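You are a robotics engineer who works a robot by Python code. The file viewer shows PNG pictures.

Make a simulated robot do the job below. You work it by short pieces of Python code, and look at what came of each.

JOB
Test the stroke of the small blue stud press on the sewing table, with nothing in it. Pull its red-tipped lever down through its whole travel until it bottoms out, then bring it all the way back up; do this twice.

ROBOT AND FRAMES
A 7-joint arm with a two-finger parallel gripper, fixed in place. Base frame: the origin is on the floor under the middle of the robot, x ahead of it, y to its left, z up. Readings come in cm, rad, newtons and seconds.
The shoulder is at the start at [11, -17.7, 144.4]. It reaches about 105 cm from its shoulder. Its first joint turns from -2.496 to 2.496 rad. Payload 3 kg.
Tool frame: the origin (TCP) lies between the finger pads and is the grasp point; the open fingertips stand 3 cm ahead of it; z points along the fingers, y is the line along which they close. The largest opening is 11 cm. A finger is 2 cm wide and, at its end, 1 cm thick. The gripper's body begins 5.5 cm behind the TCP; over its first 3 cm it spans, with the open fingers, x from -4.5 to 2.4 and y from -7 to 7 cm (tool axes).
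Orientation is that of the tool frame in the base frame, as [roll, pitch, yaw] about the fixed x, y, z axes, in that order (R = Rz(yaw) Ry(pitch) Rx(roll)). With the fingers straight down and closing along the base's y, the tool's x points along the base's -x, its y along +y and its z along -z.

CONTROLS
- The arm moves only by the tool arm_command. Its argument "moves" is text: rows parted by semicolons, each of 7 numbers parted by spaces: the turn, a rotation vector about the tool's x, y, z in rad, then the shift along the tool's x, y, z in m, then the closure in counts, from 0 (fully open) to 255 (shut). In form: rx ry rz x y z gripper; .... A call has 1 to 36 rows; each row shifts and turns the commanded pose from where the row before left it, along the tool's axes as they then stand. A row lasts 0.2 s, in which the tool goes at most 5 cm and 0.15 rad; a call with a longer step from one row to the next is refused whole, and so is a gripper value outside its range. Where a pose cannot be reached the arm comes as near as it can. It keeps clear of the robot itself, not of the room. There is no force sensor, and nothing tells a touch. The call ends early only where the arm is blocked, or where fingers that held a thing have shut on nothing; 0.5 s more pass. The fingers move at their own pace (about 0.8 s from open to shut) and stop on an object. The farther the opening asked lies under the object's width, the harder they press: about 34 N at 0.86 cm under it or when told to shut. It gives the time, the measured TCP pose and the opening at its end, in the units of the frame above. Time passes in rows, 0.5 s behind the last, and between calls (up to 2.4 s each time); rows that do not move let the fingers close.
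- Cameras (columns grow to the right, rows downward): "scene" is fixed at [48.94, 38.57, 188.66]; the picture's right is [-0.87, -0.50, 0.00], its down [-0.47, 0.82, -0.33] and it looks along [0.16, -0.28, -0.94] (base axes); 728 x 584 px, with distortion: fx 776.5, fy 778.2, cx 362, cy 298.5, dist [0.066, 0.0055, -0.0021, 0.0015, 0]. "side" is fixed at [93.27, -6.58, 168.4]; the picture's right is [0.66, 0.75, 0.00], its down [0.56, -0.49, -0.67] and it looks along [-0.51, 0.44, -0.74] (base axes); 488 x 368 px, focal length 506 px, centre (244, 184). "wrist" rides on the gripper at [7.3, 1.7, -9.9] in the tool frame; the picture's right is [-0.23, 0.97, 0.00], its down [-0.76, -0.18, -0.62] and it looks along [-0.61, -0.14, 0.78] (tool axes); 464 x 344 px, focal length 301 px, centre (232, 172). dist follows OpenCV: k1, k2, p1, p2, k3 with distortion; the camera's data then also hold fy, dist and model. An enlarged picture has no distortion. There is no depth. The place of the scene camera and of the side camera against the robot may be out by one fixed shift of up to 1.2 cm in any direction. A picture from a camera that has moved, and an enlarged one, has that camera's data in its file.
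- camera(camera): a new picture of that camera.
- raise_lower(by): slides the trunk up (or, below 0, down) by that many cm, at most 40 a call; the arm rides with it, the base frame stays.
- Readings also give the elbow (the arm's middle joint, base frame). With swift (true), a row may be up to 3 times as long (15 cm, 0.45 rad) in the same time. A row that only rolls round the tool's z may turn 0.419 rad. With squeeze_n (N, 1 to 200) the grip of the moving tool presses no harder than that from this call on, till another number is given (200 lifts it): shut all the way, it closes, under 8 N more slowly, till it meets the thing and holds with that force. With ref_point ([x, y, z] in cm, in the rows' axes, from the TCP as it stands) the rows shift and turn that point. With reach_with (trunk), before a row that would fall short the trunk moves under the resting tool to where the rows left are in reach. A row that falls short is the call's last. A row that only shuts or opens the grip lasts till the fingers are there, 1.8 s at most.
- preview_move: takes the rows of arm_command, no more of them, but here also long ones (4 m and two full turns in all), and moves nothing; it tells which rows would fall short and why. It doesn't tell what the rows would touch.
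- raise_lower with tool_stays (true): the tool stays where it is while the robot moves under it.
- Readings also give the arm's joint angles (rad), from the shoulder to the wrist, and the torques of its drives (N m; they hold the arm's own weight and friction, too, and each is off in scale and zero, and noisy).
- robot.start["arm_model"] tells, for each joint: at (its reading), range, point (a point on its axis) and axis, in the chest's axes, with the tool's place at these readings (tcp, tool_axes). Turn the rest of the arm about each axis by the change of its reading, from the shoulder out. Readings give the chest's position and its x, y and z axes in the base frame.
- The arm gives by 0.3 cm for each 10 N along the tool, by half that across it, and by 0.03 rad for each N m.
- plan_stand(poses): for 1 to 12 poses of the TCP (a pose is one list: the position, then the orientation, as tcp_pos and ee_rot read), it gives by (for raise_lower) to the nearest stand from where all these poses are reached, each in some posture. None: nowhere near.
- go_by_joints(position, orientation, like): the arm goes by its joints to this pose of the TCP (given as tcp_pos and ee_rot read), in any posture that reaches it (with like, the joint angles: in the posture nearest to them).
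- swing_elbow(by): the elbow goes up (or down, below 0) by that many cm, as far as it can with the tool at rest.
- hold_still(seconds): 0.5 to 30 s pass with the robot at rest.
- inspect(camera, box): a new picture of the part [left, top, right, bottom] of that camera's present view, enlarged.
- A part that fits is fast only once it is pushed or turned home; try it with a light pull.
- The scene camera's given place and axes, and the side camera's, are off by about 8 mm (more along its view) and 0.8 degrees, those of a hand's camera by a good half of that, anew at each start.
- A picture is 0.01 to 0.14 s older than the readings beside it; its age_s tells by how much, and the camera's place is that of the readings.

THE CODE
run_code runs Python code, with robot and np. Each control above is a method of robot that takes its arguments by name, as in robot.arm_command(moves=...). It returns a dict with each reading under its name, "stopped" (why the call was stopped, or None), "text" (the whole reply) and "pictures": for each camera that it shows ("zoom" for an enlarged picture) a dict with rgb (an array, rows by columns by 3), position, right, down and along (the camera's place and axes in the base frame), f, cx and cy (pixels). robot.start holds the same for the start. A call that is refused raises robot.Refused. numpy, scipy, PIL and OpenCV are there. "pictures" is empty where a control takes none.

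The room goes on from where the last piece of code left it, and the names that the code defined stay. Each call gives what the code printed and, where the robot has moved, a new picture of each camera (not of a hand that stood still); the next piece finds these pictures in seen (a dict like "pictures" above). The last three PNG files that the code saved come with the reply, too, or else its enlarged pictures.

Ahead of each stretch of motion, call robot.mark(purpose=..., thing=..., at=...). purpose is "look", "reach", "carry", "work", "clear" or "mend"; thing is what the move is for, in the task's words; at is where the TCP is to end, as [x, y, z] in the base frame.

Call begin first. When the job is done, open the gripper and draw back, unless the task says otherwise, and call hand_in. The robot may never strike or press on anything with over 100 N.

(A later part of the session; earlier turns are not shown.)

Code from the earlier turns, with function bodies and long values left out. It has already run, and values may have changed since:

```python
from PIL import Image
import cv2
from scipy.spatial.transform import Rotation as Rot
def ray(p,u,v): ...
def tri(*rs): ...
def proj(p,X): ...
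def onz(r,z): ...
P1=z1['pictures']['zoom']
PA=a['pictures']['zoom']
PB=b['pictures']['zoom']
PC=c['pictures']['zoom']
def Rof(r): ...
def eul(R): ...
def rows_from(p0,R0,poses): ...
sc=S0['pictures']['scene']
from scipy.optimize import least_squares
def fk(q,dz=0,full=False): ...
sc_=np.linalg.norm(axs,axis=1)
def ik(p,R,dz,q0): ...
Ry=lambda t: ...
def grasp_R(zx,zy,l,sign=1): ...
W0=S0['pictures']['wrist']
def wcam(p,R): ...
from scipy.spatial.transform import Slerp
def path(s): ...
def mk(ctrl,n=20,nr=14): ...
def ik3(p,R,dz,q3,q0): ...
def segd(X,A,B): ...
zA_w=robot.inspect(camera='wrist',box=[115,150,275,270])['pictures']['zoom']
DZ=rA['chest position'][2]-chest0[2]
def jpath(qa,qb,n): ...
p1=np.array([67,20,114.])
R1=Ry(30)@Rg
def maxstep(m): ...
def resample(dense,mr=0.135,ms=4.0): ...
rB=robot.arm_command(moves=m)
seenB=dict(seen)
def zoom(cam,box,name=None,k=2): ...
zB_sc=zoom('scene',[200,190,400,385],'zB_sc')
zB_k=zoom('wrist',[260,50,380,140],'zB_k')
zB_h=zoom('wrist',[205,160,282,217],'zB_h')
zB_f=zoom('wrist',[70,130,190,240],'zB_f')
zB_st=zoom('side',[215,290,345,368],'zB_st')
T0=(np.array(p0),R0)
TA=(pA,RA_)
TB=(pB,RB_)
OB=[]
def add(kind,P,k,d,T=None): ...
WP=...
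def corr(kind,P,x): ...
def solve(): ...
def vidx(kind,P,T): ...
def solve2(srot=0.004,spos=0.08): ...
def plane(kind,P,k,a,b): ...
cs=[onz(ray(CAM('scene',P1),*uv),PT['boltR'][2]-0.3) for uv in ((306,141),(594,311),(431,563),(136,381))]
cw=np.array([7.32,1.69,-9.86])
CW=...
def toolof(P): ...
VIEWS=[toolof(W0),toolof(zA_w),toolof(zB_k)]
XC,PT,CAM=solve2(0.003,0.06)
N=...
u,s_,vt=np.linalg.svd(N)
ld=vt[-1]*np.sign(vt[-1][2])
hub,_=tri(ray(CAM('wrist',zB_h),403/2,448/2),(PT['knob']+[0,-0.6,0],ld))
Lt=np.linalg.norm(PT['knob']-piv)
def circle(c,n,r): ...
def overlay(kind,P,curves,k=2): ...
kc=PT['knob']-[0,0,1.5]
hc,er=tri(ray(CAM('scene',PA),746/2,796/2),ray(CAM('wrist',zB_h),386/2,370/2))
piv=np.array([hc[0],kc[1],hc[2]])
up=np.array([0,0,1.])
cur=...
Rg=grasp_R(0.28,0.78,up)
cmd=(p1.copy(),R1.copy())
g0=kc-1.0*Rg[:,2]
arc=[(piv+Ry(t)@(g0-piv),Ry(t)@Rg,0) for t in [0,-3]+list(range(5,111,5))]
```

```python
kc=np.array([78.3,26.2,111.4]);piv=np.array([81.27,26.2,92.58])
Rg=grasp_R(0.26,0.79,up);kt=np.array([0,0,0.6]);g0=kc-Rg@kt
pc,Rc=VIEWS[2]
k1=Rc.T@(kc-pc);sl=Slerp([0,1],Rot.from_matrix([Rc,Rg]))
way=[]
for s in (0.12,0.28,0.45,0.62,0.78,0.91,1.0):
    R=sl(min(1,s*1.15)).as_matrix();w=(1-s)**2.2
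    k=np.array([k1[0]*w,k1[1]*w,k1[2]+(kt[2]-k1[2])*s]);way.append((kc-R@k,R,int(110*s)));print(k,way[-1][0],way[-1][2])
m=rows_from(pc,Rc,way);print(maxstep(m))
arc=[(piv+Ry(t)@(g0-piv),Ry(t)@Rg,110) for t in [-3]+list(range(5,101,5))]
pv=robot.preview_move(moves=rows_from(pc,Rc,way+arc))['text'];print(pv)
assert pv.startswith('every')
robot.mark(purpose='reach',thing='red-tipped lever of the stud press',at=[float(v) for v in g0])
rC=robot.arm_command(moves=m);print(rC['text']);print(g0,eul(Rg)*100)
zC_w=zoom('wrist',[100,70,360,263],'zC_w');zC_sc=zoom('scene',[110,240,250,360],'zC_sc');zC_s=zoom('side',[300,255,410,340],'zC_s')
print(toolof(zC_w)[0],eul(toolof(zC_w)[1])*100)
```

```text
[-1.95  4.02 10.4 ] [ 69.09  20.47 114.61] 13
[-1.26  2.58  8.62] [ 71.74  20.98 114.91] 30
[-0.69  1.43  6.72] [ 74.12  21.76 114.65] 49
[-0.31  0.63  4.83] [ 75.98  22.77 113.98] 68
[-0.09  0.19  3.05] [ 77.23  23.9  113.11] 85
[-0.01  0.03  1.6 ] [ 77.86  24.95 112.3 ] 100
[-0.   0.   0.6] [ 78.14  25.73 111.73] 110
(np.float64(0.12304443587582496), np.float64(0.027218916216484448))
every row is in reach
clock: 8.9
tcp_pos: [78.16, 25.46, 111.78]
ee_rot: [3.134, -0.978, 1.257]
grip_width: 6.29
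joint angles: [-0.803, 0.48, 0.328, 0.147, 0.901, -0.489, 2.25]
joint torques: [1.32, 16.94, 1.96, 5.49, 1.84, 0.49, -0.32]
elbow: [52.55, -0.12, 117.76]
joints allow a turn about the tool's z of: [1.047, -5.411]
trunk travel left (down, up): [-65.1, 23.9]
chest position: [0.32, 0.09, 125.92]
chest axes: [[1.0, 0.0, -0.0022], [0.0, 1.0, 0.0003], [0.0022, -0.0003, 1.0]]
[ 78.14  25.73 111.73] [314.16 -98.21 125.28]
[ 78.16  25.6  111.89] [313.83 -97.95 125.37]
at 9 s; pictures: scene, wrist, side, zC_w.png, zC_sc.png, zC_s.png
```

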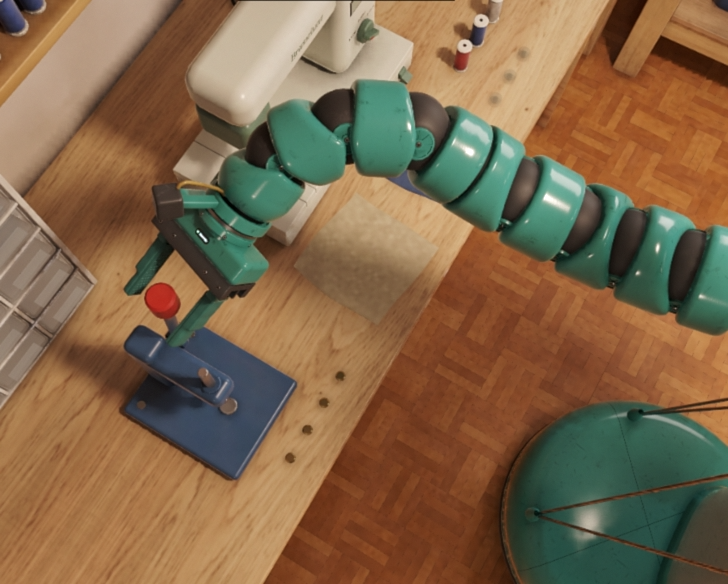

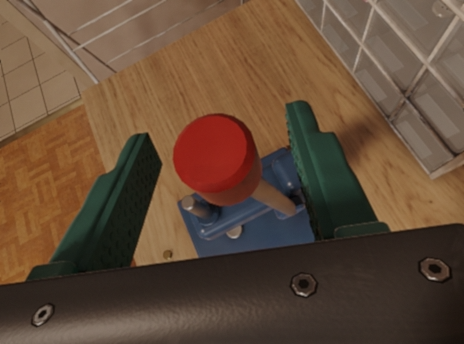

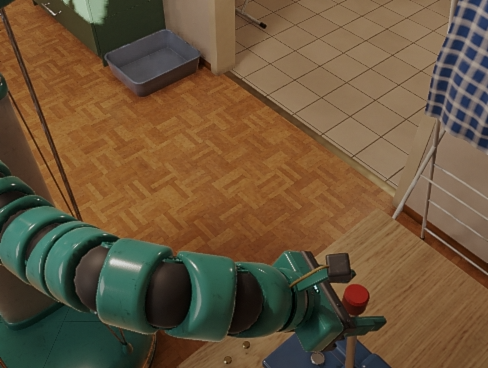

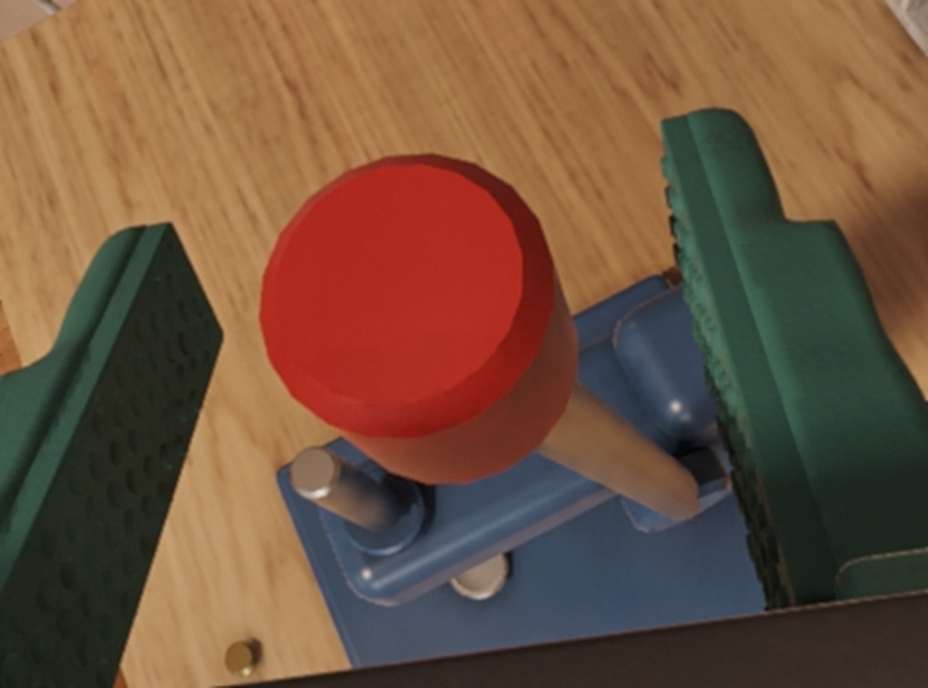

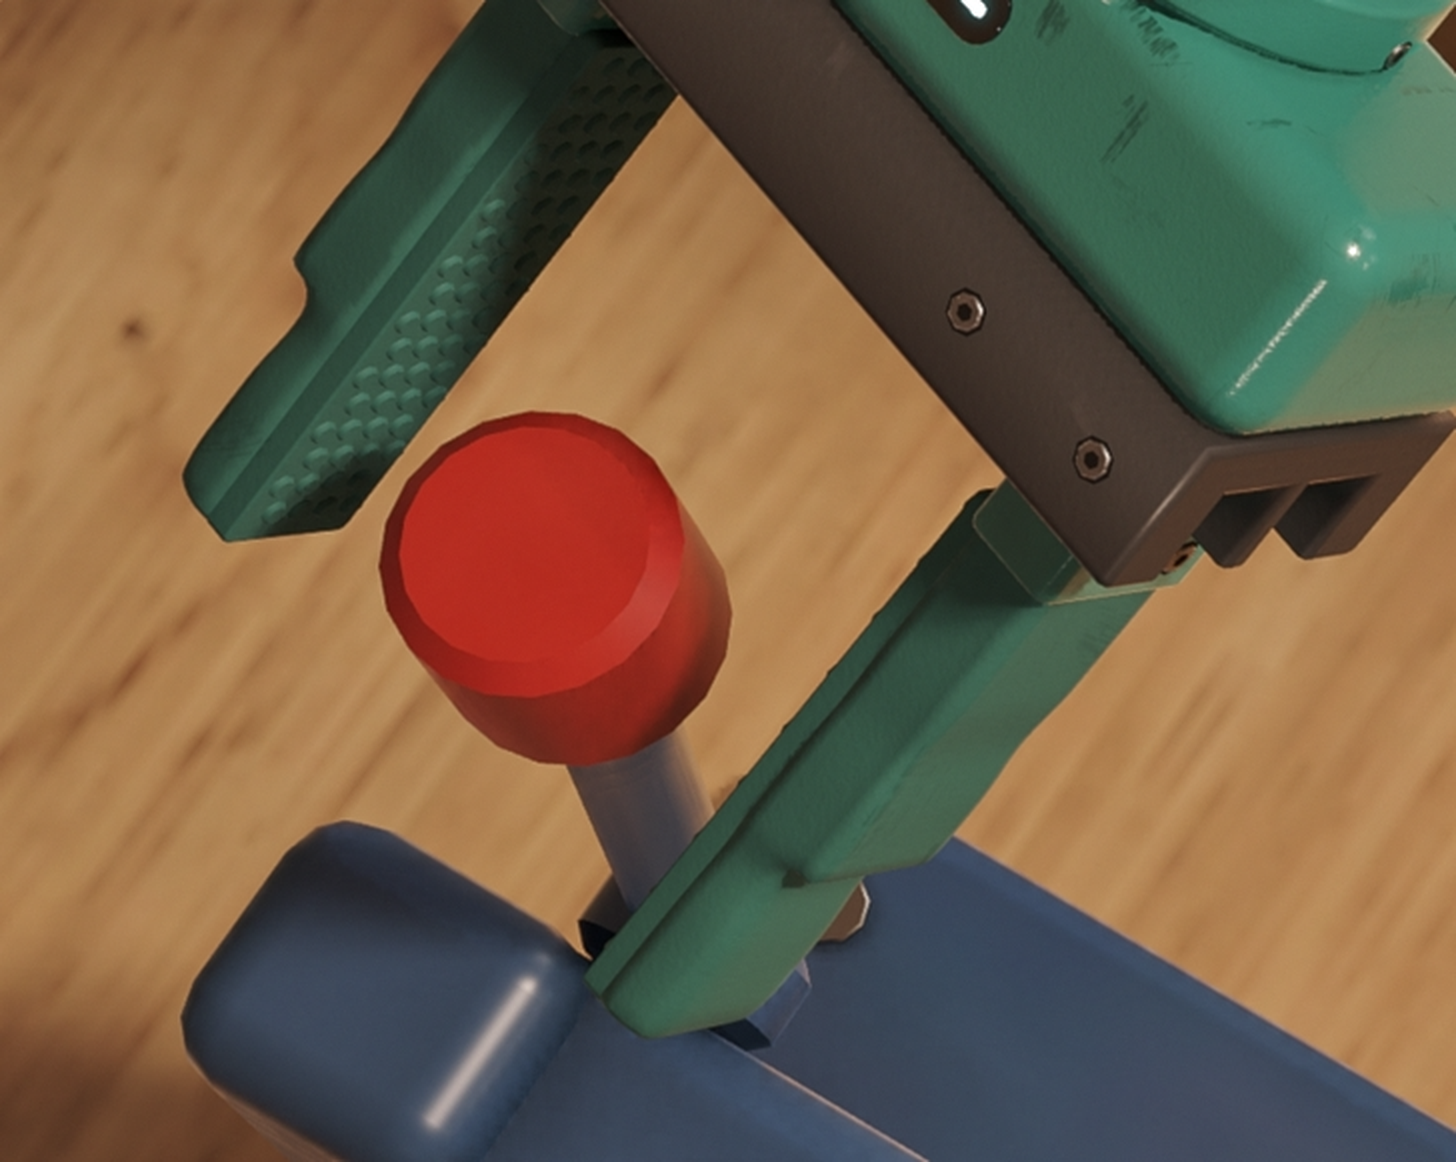

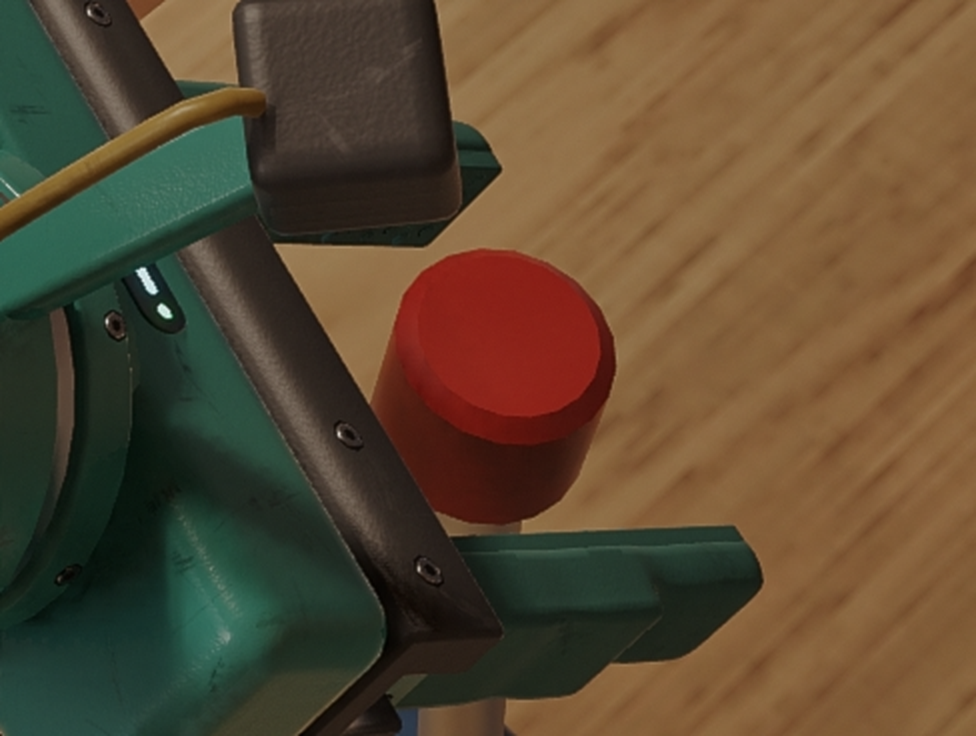

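```python
TC=toolof(zC_w);VIEWS.append(TC)
add('wrist',zC_w,2,{'knob':(395,281),'ram':(314,470)},TC)
add('scene',zC_sc,2,{'si-':(965,312),'so-':(1092,459),'knob':(525,544)},TC)
add('side',zC_s,2,{'so+':(428,570),'si+':(348,435),'si-':(97,13),'knob':(508,333)},TC)
XC,PT,CAM=solve2(0.003,0.08)
for n,v in PT.items(): print(n,v)
c=XC[-6:];pC=TC[0]+c[:3];RC=Rot.from_rotvec(c[3:]).as_matrix()@TC[1]
kc=PT['knob']-[0,0,1.5];print('knob in tool',RC.T@(kc-pC),pC)
hc,er=tri(ray(CAM('scene',PA),746/2,796/2),ray(CAM('wrist',zB_h),386/2,370/2));print('hub centre',hc,er)
print('rod end',tri(ray(CAM('wrist',zB_h),403/2,448/2),ray(CAM('wrist',zC_w),688/2,516/2)))
cs=[onz(ray(CAM('scene',P1),*uv),PT['boltR'][2]-0.3) for uv in ((306,141),(594,311),(431,563),(136,381))]
print(cs,[np.degrees(np.arctan2(*(cs[i]-cs[(i+1)%4])[1::-1])).round(1) for i in range(4)])
print('table edge',[onz(ray(CAM('scene',sc),*uv),78.2) for uv in ((265,582),(430,305))])
body=np.array([[x,y,z] for x in (-2.4,2.4) for y in (-6,6) for z in (-5.5,-10.5)]+[[x,y,z] for x in (-4,0,4) for y in (-4,4) for z in (-14,-20)])
for t in (70,80,85,90,95):
    X=piv+(pC+body@RC.T-piv)@Ry(t).T;print(t,X[np.argsort(X[:,2])[:3]].ravel())
```

```text
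scene so+ [-0.15 -0.15]
scene si+ [-0.19 -0.22]
scene si- [0.08 0.22]
scene so- [0.02 0.16]
side si- [-0.11 -0.07]
side so+ [-0.09 -0.02]
wrist si+ [ 0.17 -0.05]
wrist si- [-0.12 -0.03]
side knob [ 0.02 -0.12]
side ram [-0.09 -0.08]
wrist st1 [0.1  0.01]
wrist knob [0.16 0.11]
scene si- [ 0.21 -0.05]
scene so- [ 0.18 -0.08]
side so+ [-0.12 -0.26]
side si+ [-0.08 -0.23]
side si- [0.63 0.88]
cost 425.1578260760908 179
[[-0.2   0.5   0.96 -0.3   0.89 -0.69]
 [ 1.5   0.12  0.64  0.31 -0.59 -0.54]
 [ 0.85 -0.52  0.36 -0.24 -0.85 -0.23]] [ 0.96  5.61  2.97  2.24  4.78  2.79 -6.3 ]
[[ 0.05  0.05 -0.04  0.13 -0.    0.12]
 [-0.02 -0.06 -0.02  0.05 -0.09  0.16]
 [ 0.15  0.05 -0.26  0.29 -0.38  0.06]
 [-0.19 -0.05  0.34 -0.25  0.12 -0.44]]
knob [ 78.44  26.28 112.75]
ram [ 73.77  29.17 100.24]
die [73.71 29.16 81.11]
st1 [62.8  17.36 79.14]
st2 [62.79 21.8  79.15]
st3 [62.78 26.22 79.14]
st4 [62.79 30.67 79.15]
boltR [83.93 23.2  80.98]
boltL [84.03 35.09 80.99]
knob in tool [-0.34  0.22  1.25] [ 77.97  25.55 112.23]
hub centre [81.2  26.37 92.74] [0.01, 0.01]
rod end (array([81.15, 25.46, 92.5 ]), [0.12, 0.12])
[array([85.54, 21.46, 80.68]), array([67.18, 21.57, 80.68]), array([67.46, 36.82, 80.68]), array([85.75, 36.76, 80.68])] [np.float64(-0.3), np.float64(-91.1), np.float64(179.8), np.float64(89.2)]
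table edge [array([57.29, 45.9 , 78.2 ]), array([56.8 ,  1.24, 78.2 ])]
70 [54.96 17.98 89.15 58.05 21.9  89.45 50.87  9.05 89.65]
80 [51.84  9.05 84.42 55.95 17.98 84.64 55.44 13.75 85.41]
85 [52.66  9.05 81.88 56.74 17.98 82.46 49.43 11.17 82.89]
90 [53.7   9.05 79.43 50.39 11.17 80.15 57.72 17.98 80.36]
95 [54.96  9.05 77.08 51.6  11.17 77.51 48.24 13.3  77.93]
at 9 s; pictures: none, as the robot has not moved
```

```python
OB=[(k,P,('so-' if (P is zC_s and n=='si-') else n),uv,T) for k,P,n,uv,T in OB]
XC,PT,CAM=solve2(0.003,0.08)
for n,v in PT.items(): print(n,v)
c=XC[-6:];pC=TC[0]+c[:3];RC=Rot.from_rotvec(c[3:]).as_matrix()@TC[1]
kc=PT['knob']-[0,0,1.5];print('knob in tool',RC.T@(kc-pC),pC)
hc,er=tri(ray(CAM('scene',PA),746/2,796/2),ray(CAM('wrist',zB_h),386/2,370/2));print('hub centre',hc,er)
print('rod end',tri(ray(CAM('wrist',zB_h),403/2,448/2),ray(CAM('wrist',zC_w),688/2,516/2)))
cs=[onz(ray(CAM('scene',P1),*uv),PT['boltR'][2]-0.3) for uv in ((306,141),(594,311),(431,563),(136,381))]
print(cs,[np.degrees(np.arctan2(*(cs[i]-cs[(i+1)%4])[1::-1])).round(1) for i in range(4)])
```

```text
cost 16.750015490965644 179
[[ 0.49  0.25  0.46 -0.35  0.49 -0.83]
 [ 0.63 -1.19 -0.01 -0.53 -0.05 -0.53]
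 [ 0.74 -0.41  0.44  0.09 -0.58 -0.3 ]] [ 0.96  5.59  2.96  2.36  4.59  2.52 -6.43]
[[ 0.01  0.06  0.06  0.04 -0.03  0.05]
 [ 0.01 -0.03 -0.02 -0.03 -0.04  0.02]
 [ 0.08 -0.07  0.04  0.11 -0.11 -0.06]
 [-0.1   0.03 -0.08 -0.01 -0.03 -0.05]]
knob [ 78.42  26.19 112.97]
ram [ 73.91  29.18 100.19]
die [73.91 29.18 80.58]
st1 [62.95 17.22 78.59]
st2 [62.95 21.71 78.61]
st3 [62.95 26.18 78.58]
st4 [62.96 30.67 78.59]
boltR [84.35 23.19 80.39]
boltL [84.4  35.2  80.39]
knob in tool [0.08 0.16 0.73] [ 78.06  25.63 111.81]
hub centre [81.41 26.37 92.6 ] [0.01, 0.01]
rod end (array([81.36, 25.57, 92.31]), [0.01, 0.01])
[array([85.99, 21.44, 80.09]), array([67.4 , 21.47, 80.09]), array([67.62, 36.89, 80.09]), array([86.15, 36.92, 80.09])] [np.float64(-0.1), np.float64(-90.8), np.float64(-179.9), np.float64(89.4)]
at 9 s; pictures: none, as the robot has not moved
```

```python
piv=np.array([81.39,26.19,92.5]);G0=pC+RC@[0,0.13,0]
def pose(t): return piv+Ry(t)@(G0-piv),Ry(t)@RC
fl=lambda v:[float(x) for x in v]
robot.mark(purpose='reach',thing='red-tipped lever of the stud press',at=fl(G0))
rD=robot.arm_command(moves='0 0 0 0 0.0013 0 150; 0 0 0 0 0 0 255',squeeze_n=15);print(rD['text'])
assert 2.6<rD['grip_width']<3.5
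th=0
def stroke(ts):
    global th
    m=rows_from(*pose(th),[pose(t)+(255,) for t in ts])
    robot.mark(purpose='work',thing='red-tipped lever of the stud press',at=fl(pose(ts[-1])[0]))
    r=robot.arm_command(moves=m);th=ts[-1];print(r['text']);return r
def report(r):
    p,R=toolof(r['pictures']['wrist']);P,Q=pose(th)
    print('cmd',th,'err tool axes',Q.T@(p-P),'reading',Q.T@(np.array(r['tcp_pos'])-P),'rot deg',np.degrees(Rot.from_matrix(R@Q.T).as_rotvec()))
rE=stroke([2,6,12,18,24,30,35]);report(rE)
zE_w=zoom('wrist',[100,70,360,263],'zE_w');zE_sc=zoom('scene',[130,290,300,440],'zE_sc');zE_s=zoom('side',[280,285,390,368],'zE_s')
```

```text
clock: 11.5
tcp_pos: [78.28, 25.23, 111.8]
ee_rot: [-3.141, -0.979, 1.25]
grip_width: 3.17
joint angles: [-0.799, 0.482, 0.328, 0.145, 0.904, -0.489, 2.244]
joint torques: [0.53, 18.57, 1.48, 6.67, 2.02, 0.63, -0.27]
elbow: [52.04, -0.03, 117.85]
joints allow a turn about the tool's z of: [1.047, -5.411]
trunk travel left (down, up): [-65.1, 23.9]
chest position: [0.33, 0.09, 125.92]
chest axes: [[1.0, 0.0, -0.0023], [0.0, 1.0, 0.0003], [0.0023, -0.0003, 1.0]]
clock: 13.4
tcp_pos: [67.82, 25.07, 106.78]
ee_rot: [2.067, -0.905, 2.143]
grip_width: 3.2
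joint angles: [-0.834, 0.211, 0.456, 0.412, 1.028, -0.326, 2.478]
joint torques: [-0.61, -4.78, 2.73, -5.37, 0.67, -7.94, -0.49]
elbow: [43.95, -8.32, 102.2]
joints allow a turn about the tool's z of: [0.524, -5.411]
trunk travel left (down, up): [-65.1, 23.9]
chest position: [0.12, -0.15, 126.04]
chest axes: [[1.0, -0.0002, -0.0013], [0.0002, 1.0, 0.001], [0.0013, -0.001, 1.0]]
Traceback (most recent call last):
  File "code25", line 17, in <module>
    rE=stroke([2,6,12,18,24,30,35]);report(rE)
                                    ~~~~~~^^^^
  File "code25", line 15, in report
    p,R=toolof(r['pictures']['wrist']);P,Q=pose(th)
               ~~~~~~~~~~~~~^^^^^^^^^
KeyError: 'wrist'
at 13 s; pictures: scene, wrist, side
```

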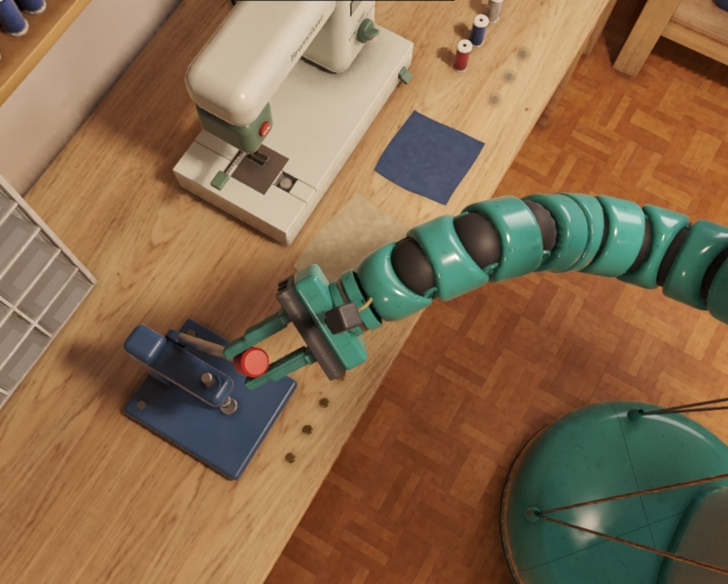

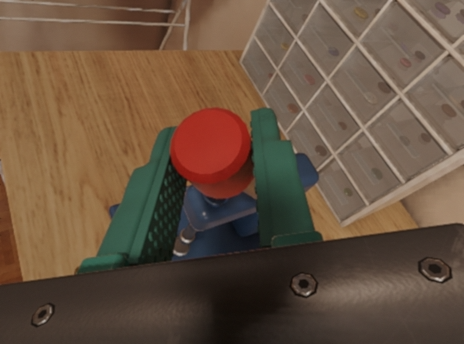

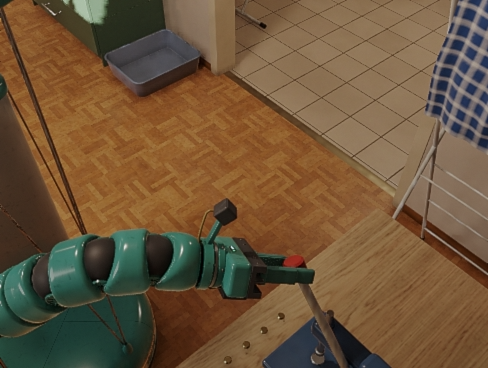

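```python
def report(r):
    p,R=toolof(robot.camera(camera='wrist')['pictures']['wrist']);P,Q=pose(th)
    print('cmd',th,P,'is',p,'err tool axes',Q.T@(p-P),'reading',Q.T@(np.array(r['tcp_pos'])-P),'rot deg',np.degrees(Rot.from_matrix(R@Q.T).as_rotvec()))
report(rE)
zE_w=zoom('wrist',[100,70,360,263],'zE_w');zE_sc=zoom('scene',[130,290,300,440],'zE_sc');zE_s=zoom('side',[280,285,390,368],'zE_s')
def jac(q):
    p,R=fk(q,DZ);J=np.zeros((6,7))
    for i in range(7):
        d=np.zeros(7);d[i]=1e-4;p2,R2=fk(q+d,DZ);J[:3,i]=(p2-p)/100/1e-4;J[3:,i]=Rot.from_matrix(R2@R.T).as_rotvec()/1e-4
    return J
J=jac(np.array(rE['joint angles']));dt=np.array(rE['joint torques'])-rB['joint torques'];print(dt)
for nm,JJ in (('virtual',J),('per segment',J/sc_)):
    F=np.linalg.lstsq(JJ[:3].T,dt,rcond=None)[0];print(nm,F,JJ[:3].T@F-dt)
    F=np.linalg.lstsq(JJ.T,dt,rcond=None)[0];print(nm,F,JJ.T@F-dt)
for r_ in (rB,rC,rD,rE): print(fk(np.array(r_['joint angles']),DZ)[0],r_['tcp_pos'])
```

```text
cmd 35 [ 67.68  25.59 106.48] is [ 67.7   25.23 106.81] err tool axes [ 0.07  0.3  -0.38] reading [-0.08  0.44 -0.43] rot deg [ 0.79 -0.11 -0.01]
[ -1.29 -17.31  -3.08  -6.99   0.86  -9.02  -0.18]
virtual [ -1.9    0.37 -10.03] [ 0.34 -0.89 -0.61 -0.1  -0.53  3.23  0.18]
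virtual [-0.28 -0.11 -6.97 -1.24  1.09  1.17] [ 0.08  0.01 -0.07  0.03 -0.1  -0.03  0.03]
per segment [ -1.51   0.24 -31.03] [ 0.57 -0.92 -1.26  0.53 -0.93  3.19  0.18]
per segment [  2.59  -0.14 -21.61  -3.9    3.32   2.27] [ 0.11  0.03 -0.18  0.13 -0.13 -0.12  0.04]
[ 70.22  14.45 102.3 ] [67.05, 19.99, 114.04]
[ 77.25  27.85 108.27] [78.16, 25.46, 111.78]
[ 77.38  27.66 108.53] [78.28, 25.23, 111.8]
[69.89 21.09 95.23] [67.82, 25.07, 106.78]
at 13 s; pictures: zE_w.png, zE_sc.png, zE_s.png
```

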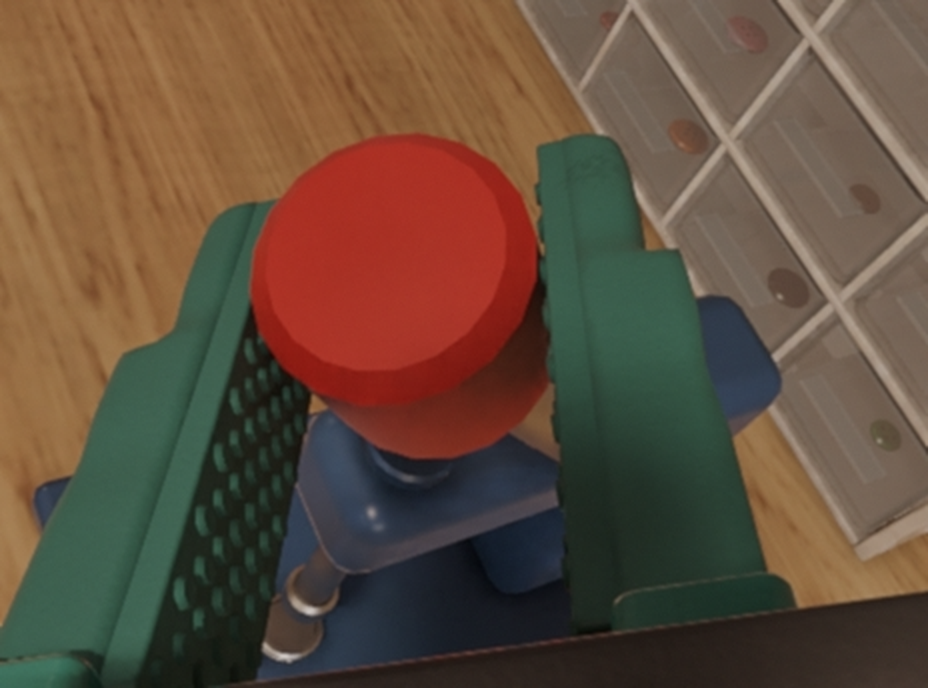

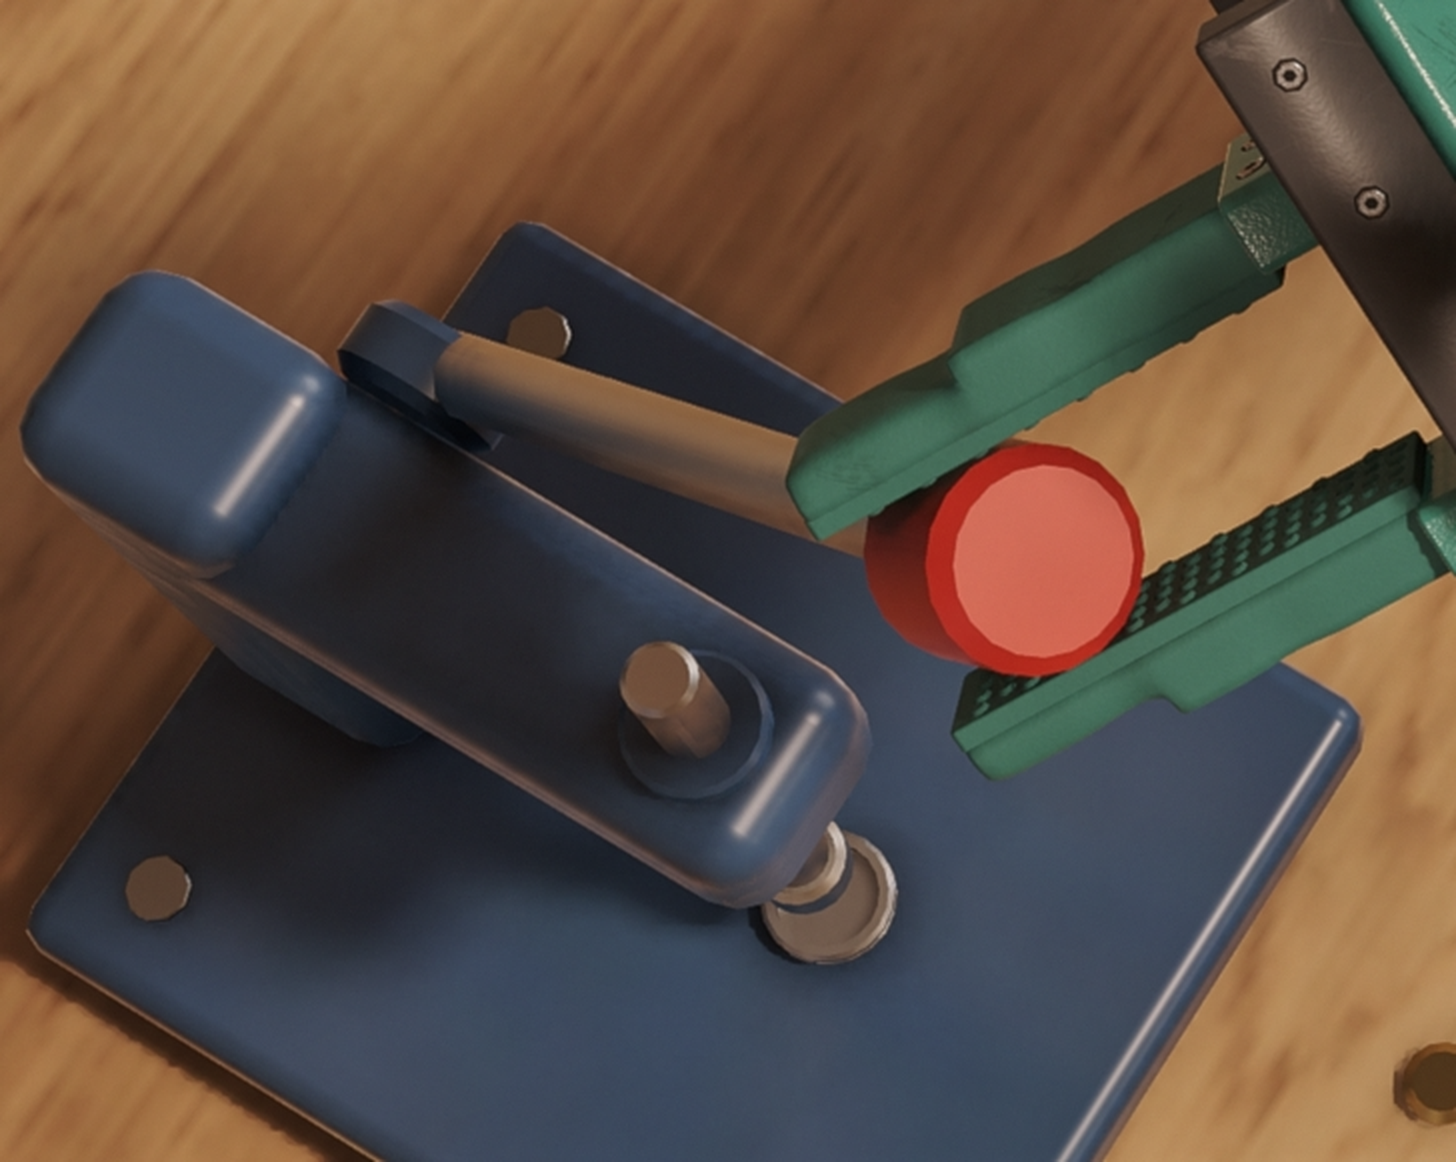

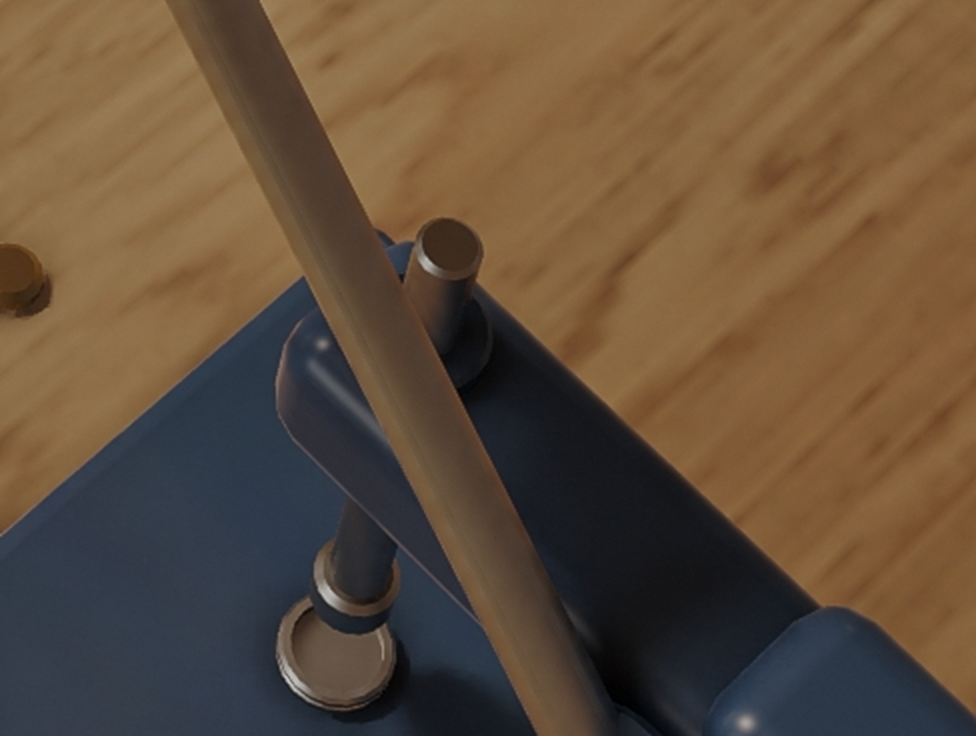

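```python
def ramz(kind,P,uv,k=2): 
    X,e=tri(ray(CAM(kind,P),uv[0]/k,uv[1]/k),(PT['ram'],up));return X[2],e[0]
def knob_angle(P,uv,k=2):
    o,d=ray(CAM('scene',P),uv[0]/k,uv[1]/k)
    ts=np.arange(-10,120,0.05);X=np.array([piv+Ry(t)@(PT['knob']-piv) for t in ts]);e=np.linalg.norm(np.cross(X-o,d),axis=1)
    i=e.argmin();return ts[i],e[i]
print('ram0',ramz('side',zB_st,(884,260)),ramz('scene',zB_sc,(146,1088)))
print('ram',ramz('side',zE_s,(449,244)),ramz('scene',zE_sc,(658,677)))
print('lever',knob_angle(zC_sc,(525,544)),knob_angle(zE_sc,(1043,560)))
print('punch',ramz('side',zE_s,(351,597)))
print('bolts',onz(ray(CAM('scene',zE_sc),157/2,888/2),PT['boltL'][2]),PT['boltL'])
print('hub',onz(ray(CAM('scene',zE_sc),440/2,375/2),92.5))
X=tri(ray(CAM('scene',zE_sc),1043/2,560/2),ray(corr('wrist',zE_w,XC),387/2,256/2));print(X,np.linalg.norm(X[0]-piv),np.linalg.norm(PT['knob']-piv))
pE,RE=toolof(zE_w);print('knob top in tool',RE.T@(X[0]-pE),RC.T@(PT['knob']-pC))
for n,uv,v in (('so+',(1290,75),[2.36,4.59,-6.43]),('si+',(1371,202),[2.36,2.52,-6.43])): print(proj(CAM('scene',zE_sc),pE+RE@v)*2,uv)
```

```text
ram0 (np.float64(100.21), 0.0) (np.float64(100.14), 0.0)
ram (np.float64(97.71), 0.01) (np.float64(97.76), 0.0)
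lever (np.float64(-0.09999999999985931), np.float64(0.022255560487022524)) (np.float64(33.95000000000063), np.float64(0.004407513363791318))
punch (np.float64(82.94), 0.02)
bolts [84.35 35.19 80.39] [84.4  35.2  80.39]
hub [81.3  26.27 92.5 ]
(array([ 67.47,  26.2 , 107.84]), [0.01, 0.01]) 20.714296995070825 20.68509601740463
knob top in tool [1.39 0.07 0.34] [ 1.33  0.17 -0.11]
[1289.03   77.81] (1290, 75)
[1371.54  204.91] (1371, 202)
at 13 s; pictures: none, as the robot has not moved
```

```python
def stroke(ts,dG=(0,0,0)):
    global th,G0
    st=pose(th);Gs=G0.copy();ps=[]
    for i,t in enumerate(ts):
        G0=Gs+np.array(dG)*(i+1)/len(ts);ps.append(pose(t)+(255,))
    m=rows_from(*st,ps)
    pv=robot.preview_move(moves=m)['text']
    assert pv.startswith('every'),pv
    robot.mark(purpose='work',thing='red-tipped lever of the stud press',at=fl(ps[-1][0]))
    r=robot.arm_command(moves=m);th=ts[-1];print(r['text']);return r
def look(n):
    return zoom('wrist',[100,70,360,263],n+'_w'),zoom('scene',[170,320,340,470],n+'_sc'),zoom('side',[280,285,390,368],n+'_s')
rF=stroke([39,45,51,56,60,62],dG=(0,0.15,0));report(rF)
zF=look('zF')
```

```text
clock: 14.9
tcp_pos: [63.06, 24.94, 99.14]
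ee_rot: [1.586, -0.581, 2.467]
grip_width: 3.25
joint angles: [-0.939, 0.087, 0.443, 0.421, 0.552, -0.124, 2.492]
joint torques: [-6.45, -9.71, -0.61, -7.57, 0.84, -10.25, -0.52]
elbow: [37.82, -10.96, 93.33]
joints allow a turn about the tool's z of: [2.269, -6.109]
trunk travel left (down, up): [-65.1, 23.9]
chest position: [0.13, -0.27, 125.98]
chest axes: [[1.0, -0.0002, -0.0005], [0.0002, 1.0, 0.002], [0.0005, -0.002, 1.0]]
cmd 62 [62.83 25.74 98.73] is [62.86 25.06 99.23] err tool axes [-0.11  0.64 -0.53] reading [-0.35  0.7  -0.5 ] rot deg [ 1.09 -0.28 -0.09]
at 15 s; pictures: scene, wrist, side, zF_w.png, zF_sc.png, zF_s.png
```

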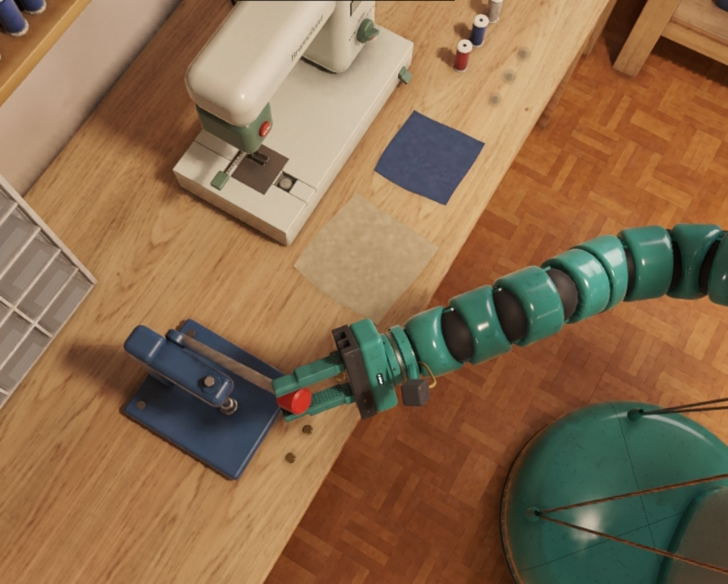

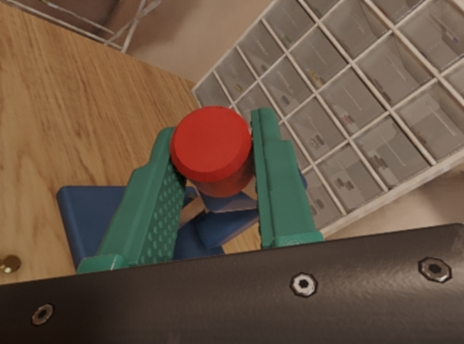

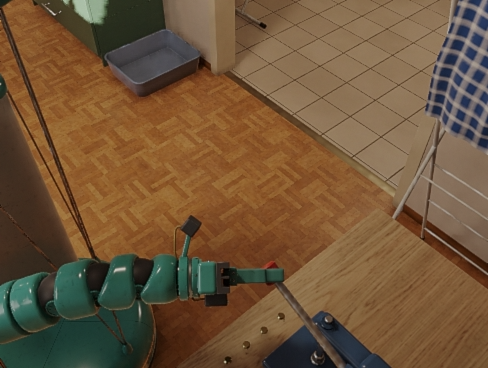

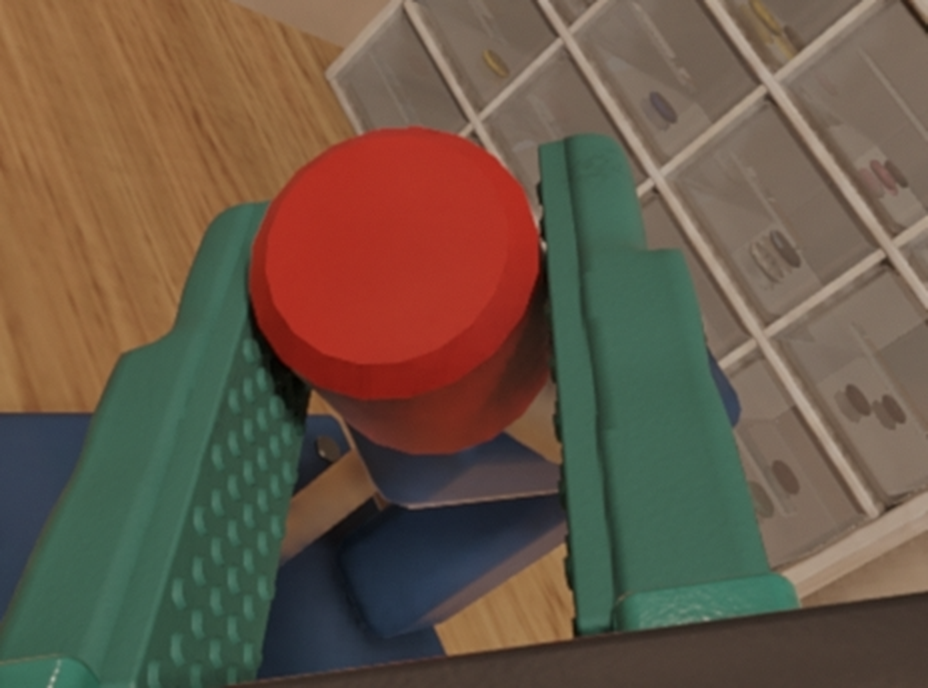

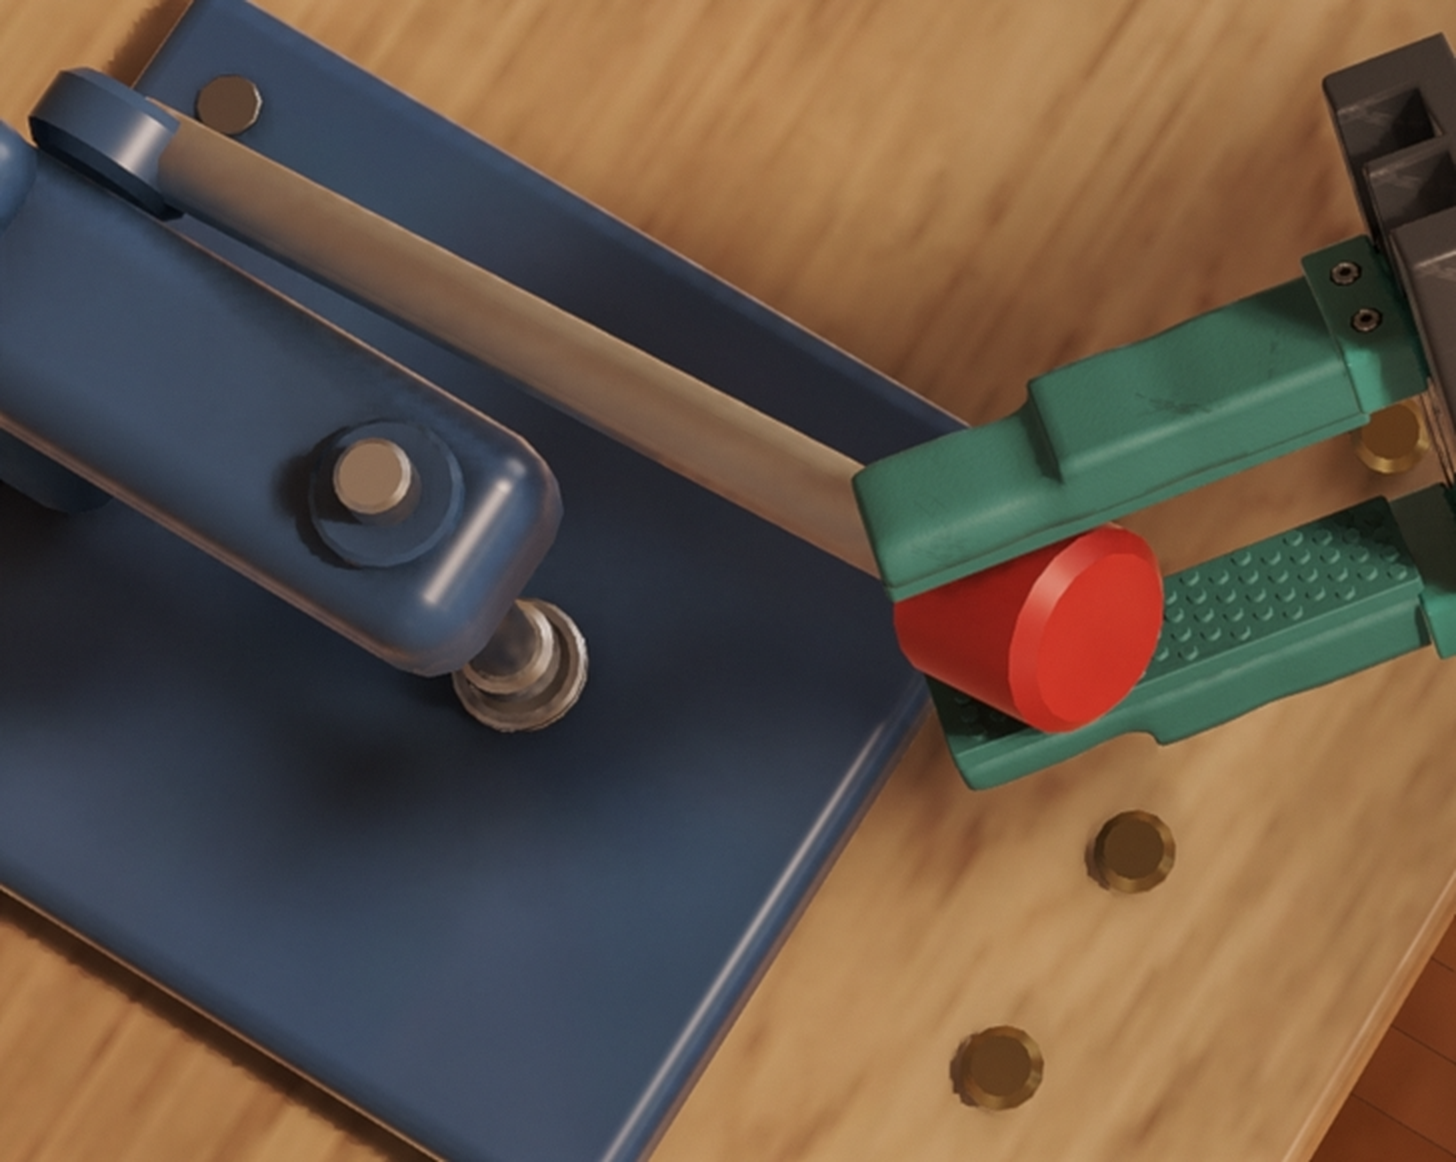

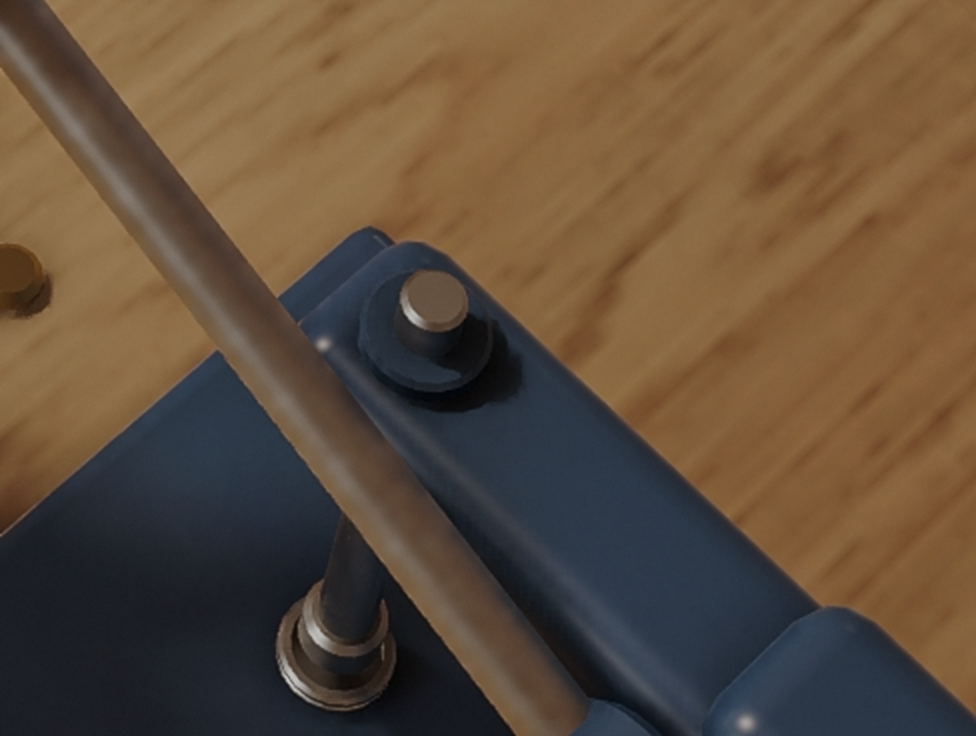

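```python
print('ram',ramz('side',zF[2],(435,296)),ramz('scene',zF[1],(371,472)))
print('lever',knob_angle(zF[1],(1097,637)))
print('punch',ramz('side',zF[2],(339,641)))
zF2=zoom('side',[283,306,365,368],'zF2')
```

```text
ram (np.float64(95.77), 0.01) (np.float64(95.83), 0.0)
lever (np.float64(60.10000000000099), np.float64(0.04705863120425612))
punch (np.float64(80.81), 0.02)
at 15 s; pictures: zF2.png
```

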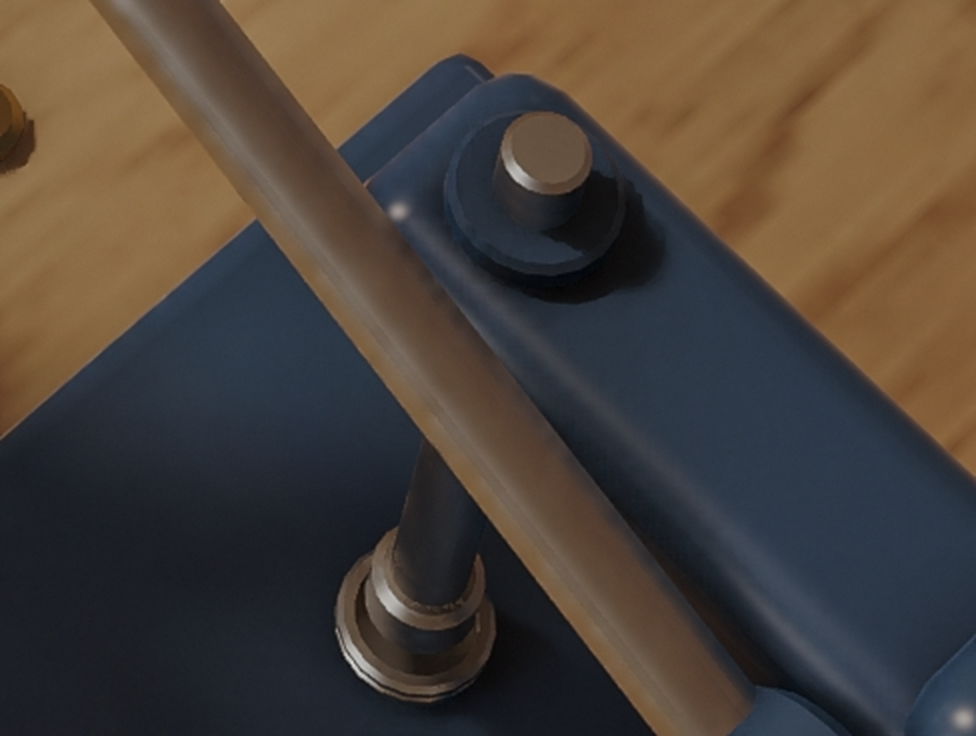

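```python
def stroke(ts,dG=(0,0,0),**kw):
    global th,G0
    st=pose(th);Gs=G0.copy();ps=[]
    for i,t in enumerate(ts):
        G0=Gs+np.array(dG)*(i+1)/len(ts);ps.append(pose(t)+(255,))
    m=rows_from(*st,ps)
    pv=robot.preview_move(moves=m)['text']
    if not pv.startswith('every'):
        G0=Gs;raise RuntimeError(pv)
    robot.mark(purpose='work',thing='red-tipped lever of the stud press',at=fl(ps[-1][0]))
    r=robot.arm_command(moves=m,**kw);th=ts[-1];print(r['text']);return r
rG=stroke([64.5,66.5],dG=(0,-0.15,0),squeeze_n=22);report(rG)
zG=(zoom('wrist',[100,70,360,263],'zG_w'),zoom('scene',[170,320,340,470],'zG_sc'),zoom('side',[283,306,365,368],'zG_s'))
def shift(A,B,box):
    x0,y0,x1,y1=[v//2 for v in box];k=4
    g=lambda P:cv2.resize(P['rgb'],None,fx=k,fy=k,interpolation=cv2.INTER_CUBIC)
    a=g(A)[y0*k:y1*k,x0*k:x1*k];b=g(B)[(y0-20)*k:(y1+20)*k,(x0-30)*k:(x1+30)*k]
    _,v,_,loc=cv2.minMaxLoc(cv2.matchTemplate(b,a,cv2.TM_CCOEFF_NORMED));return (np.array(loc)/k-[30,20])*2,v
def ramdrop(P):
    s,v=shift(zF2,P,(512,118,584,196));z=ramz('side',P,np.array([547,147])+s)[0]
    return round(100.21-z,2),round((100.21-z)/4.44*60.1,1),round(v,2)
print(ramdrop(zF2),ramdrop(zG[2]))
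```

```text
clock: 15.8
tcp_pos: [62.41, 25.02, 97.54]
ee_rot: [1.535, -0.526, 2.495]
grip_width: 3.23
joint angles: [-0.948, 0.079, 0.414, 0.412, 0.466, -0.091, 2.456]
joint torques: [-6.67, -10.77, -2.18, -6.33, 0.37, -9.8, -0.52]
elbow: [36.54, -10.9, 91.4]
joints allow a turn about the tool's z of: [2.443, -6.283]
trunk travel left (down, up): [-65.1, 23.9]
chest position: [0.17, -0.26, 125.98]
chest axes: [[1.0, -0.0001, -0.0008], [0.0001, 1.0, 0.0021], [0.0008, -0.0021, 1.0]]
cmd 66.5 [62.4  25.59 97.25] is [62.4  25.16 97.61] err tool axes [-0.05  0.45 -0.34] reading [-0.17  0.43 -0.44] rot deg [1.01 0.15 0.06]
(np.float64(4.45), np.float64(60.2), 1.0) (np.float64(4.79), np.float64(64.8), 0.99)
at 16 s; pictures: scene, wrist, side, zG_w.png, zG_sc.png, zG_s.png
```

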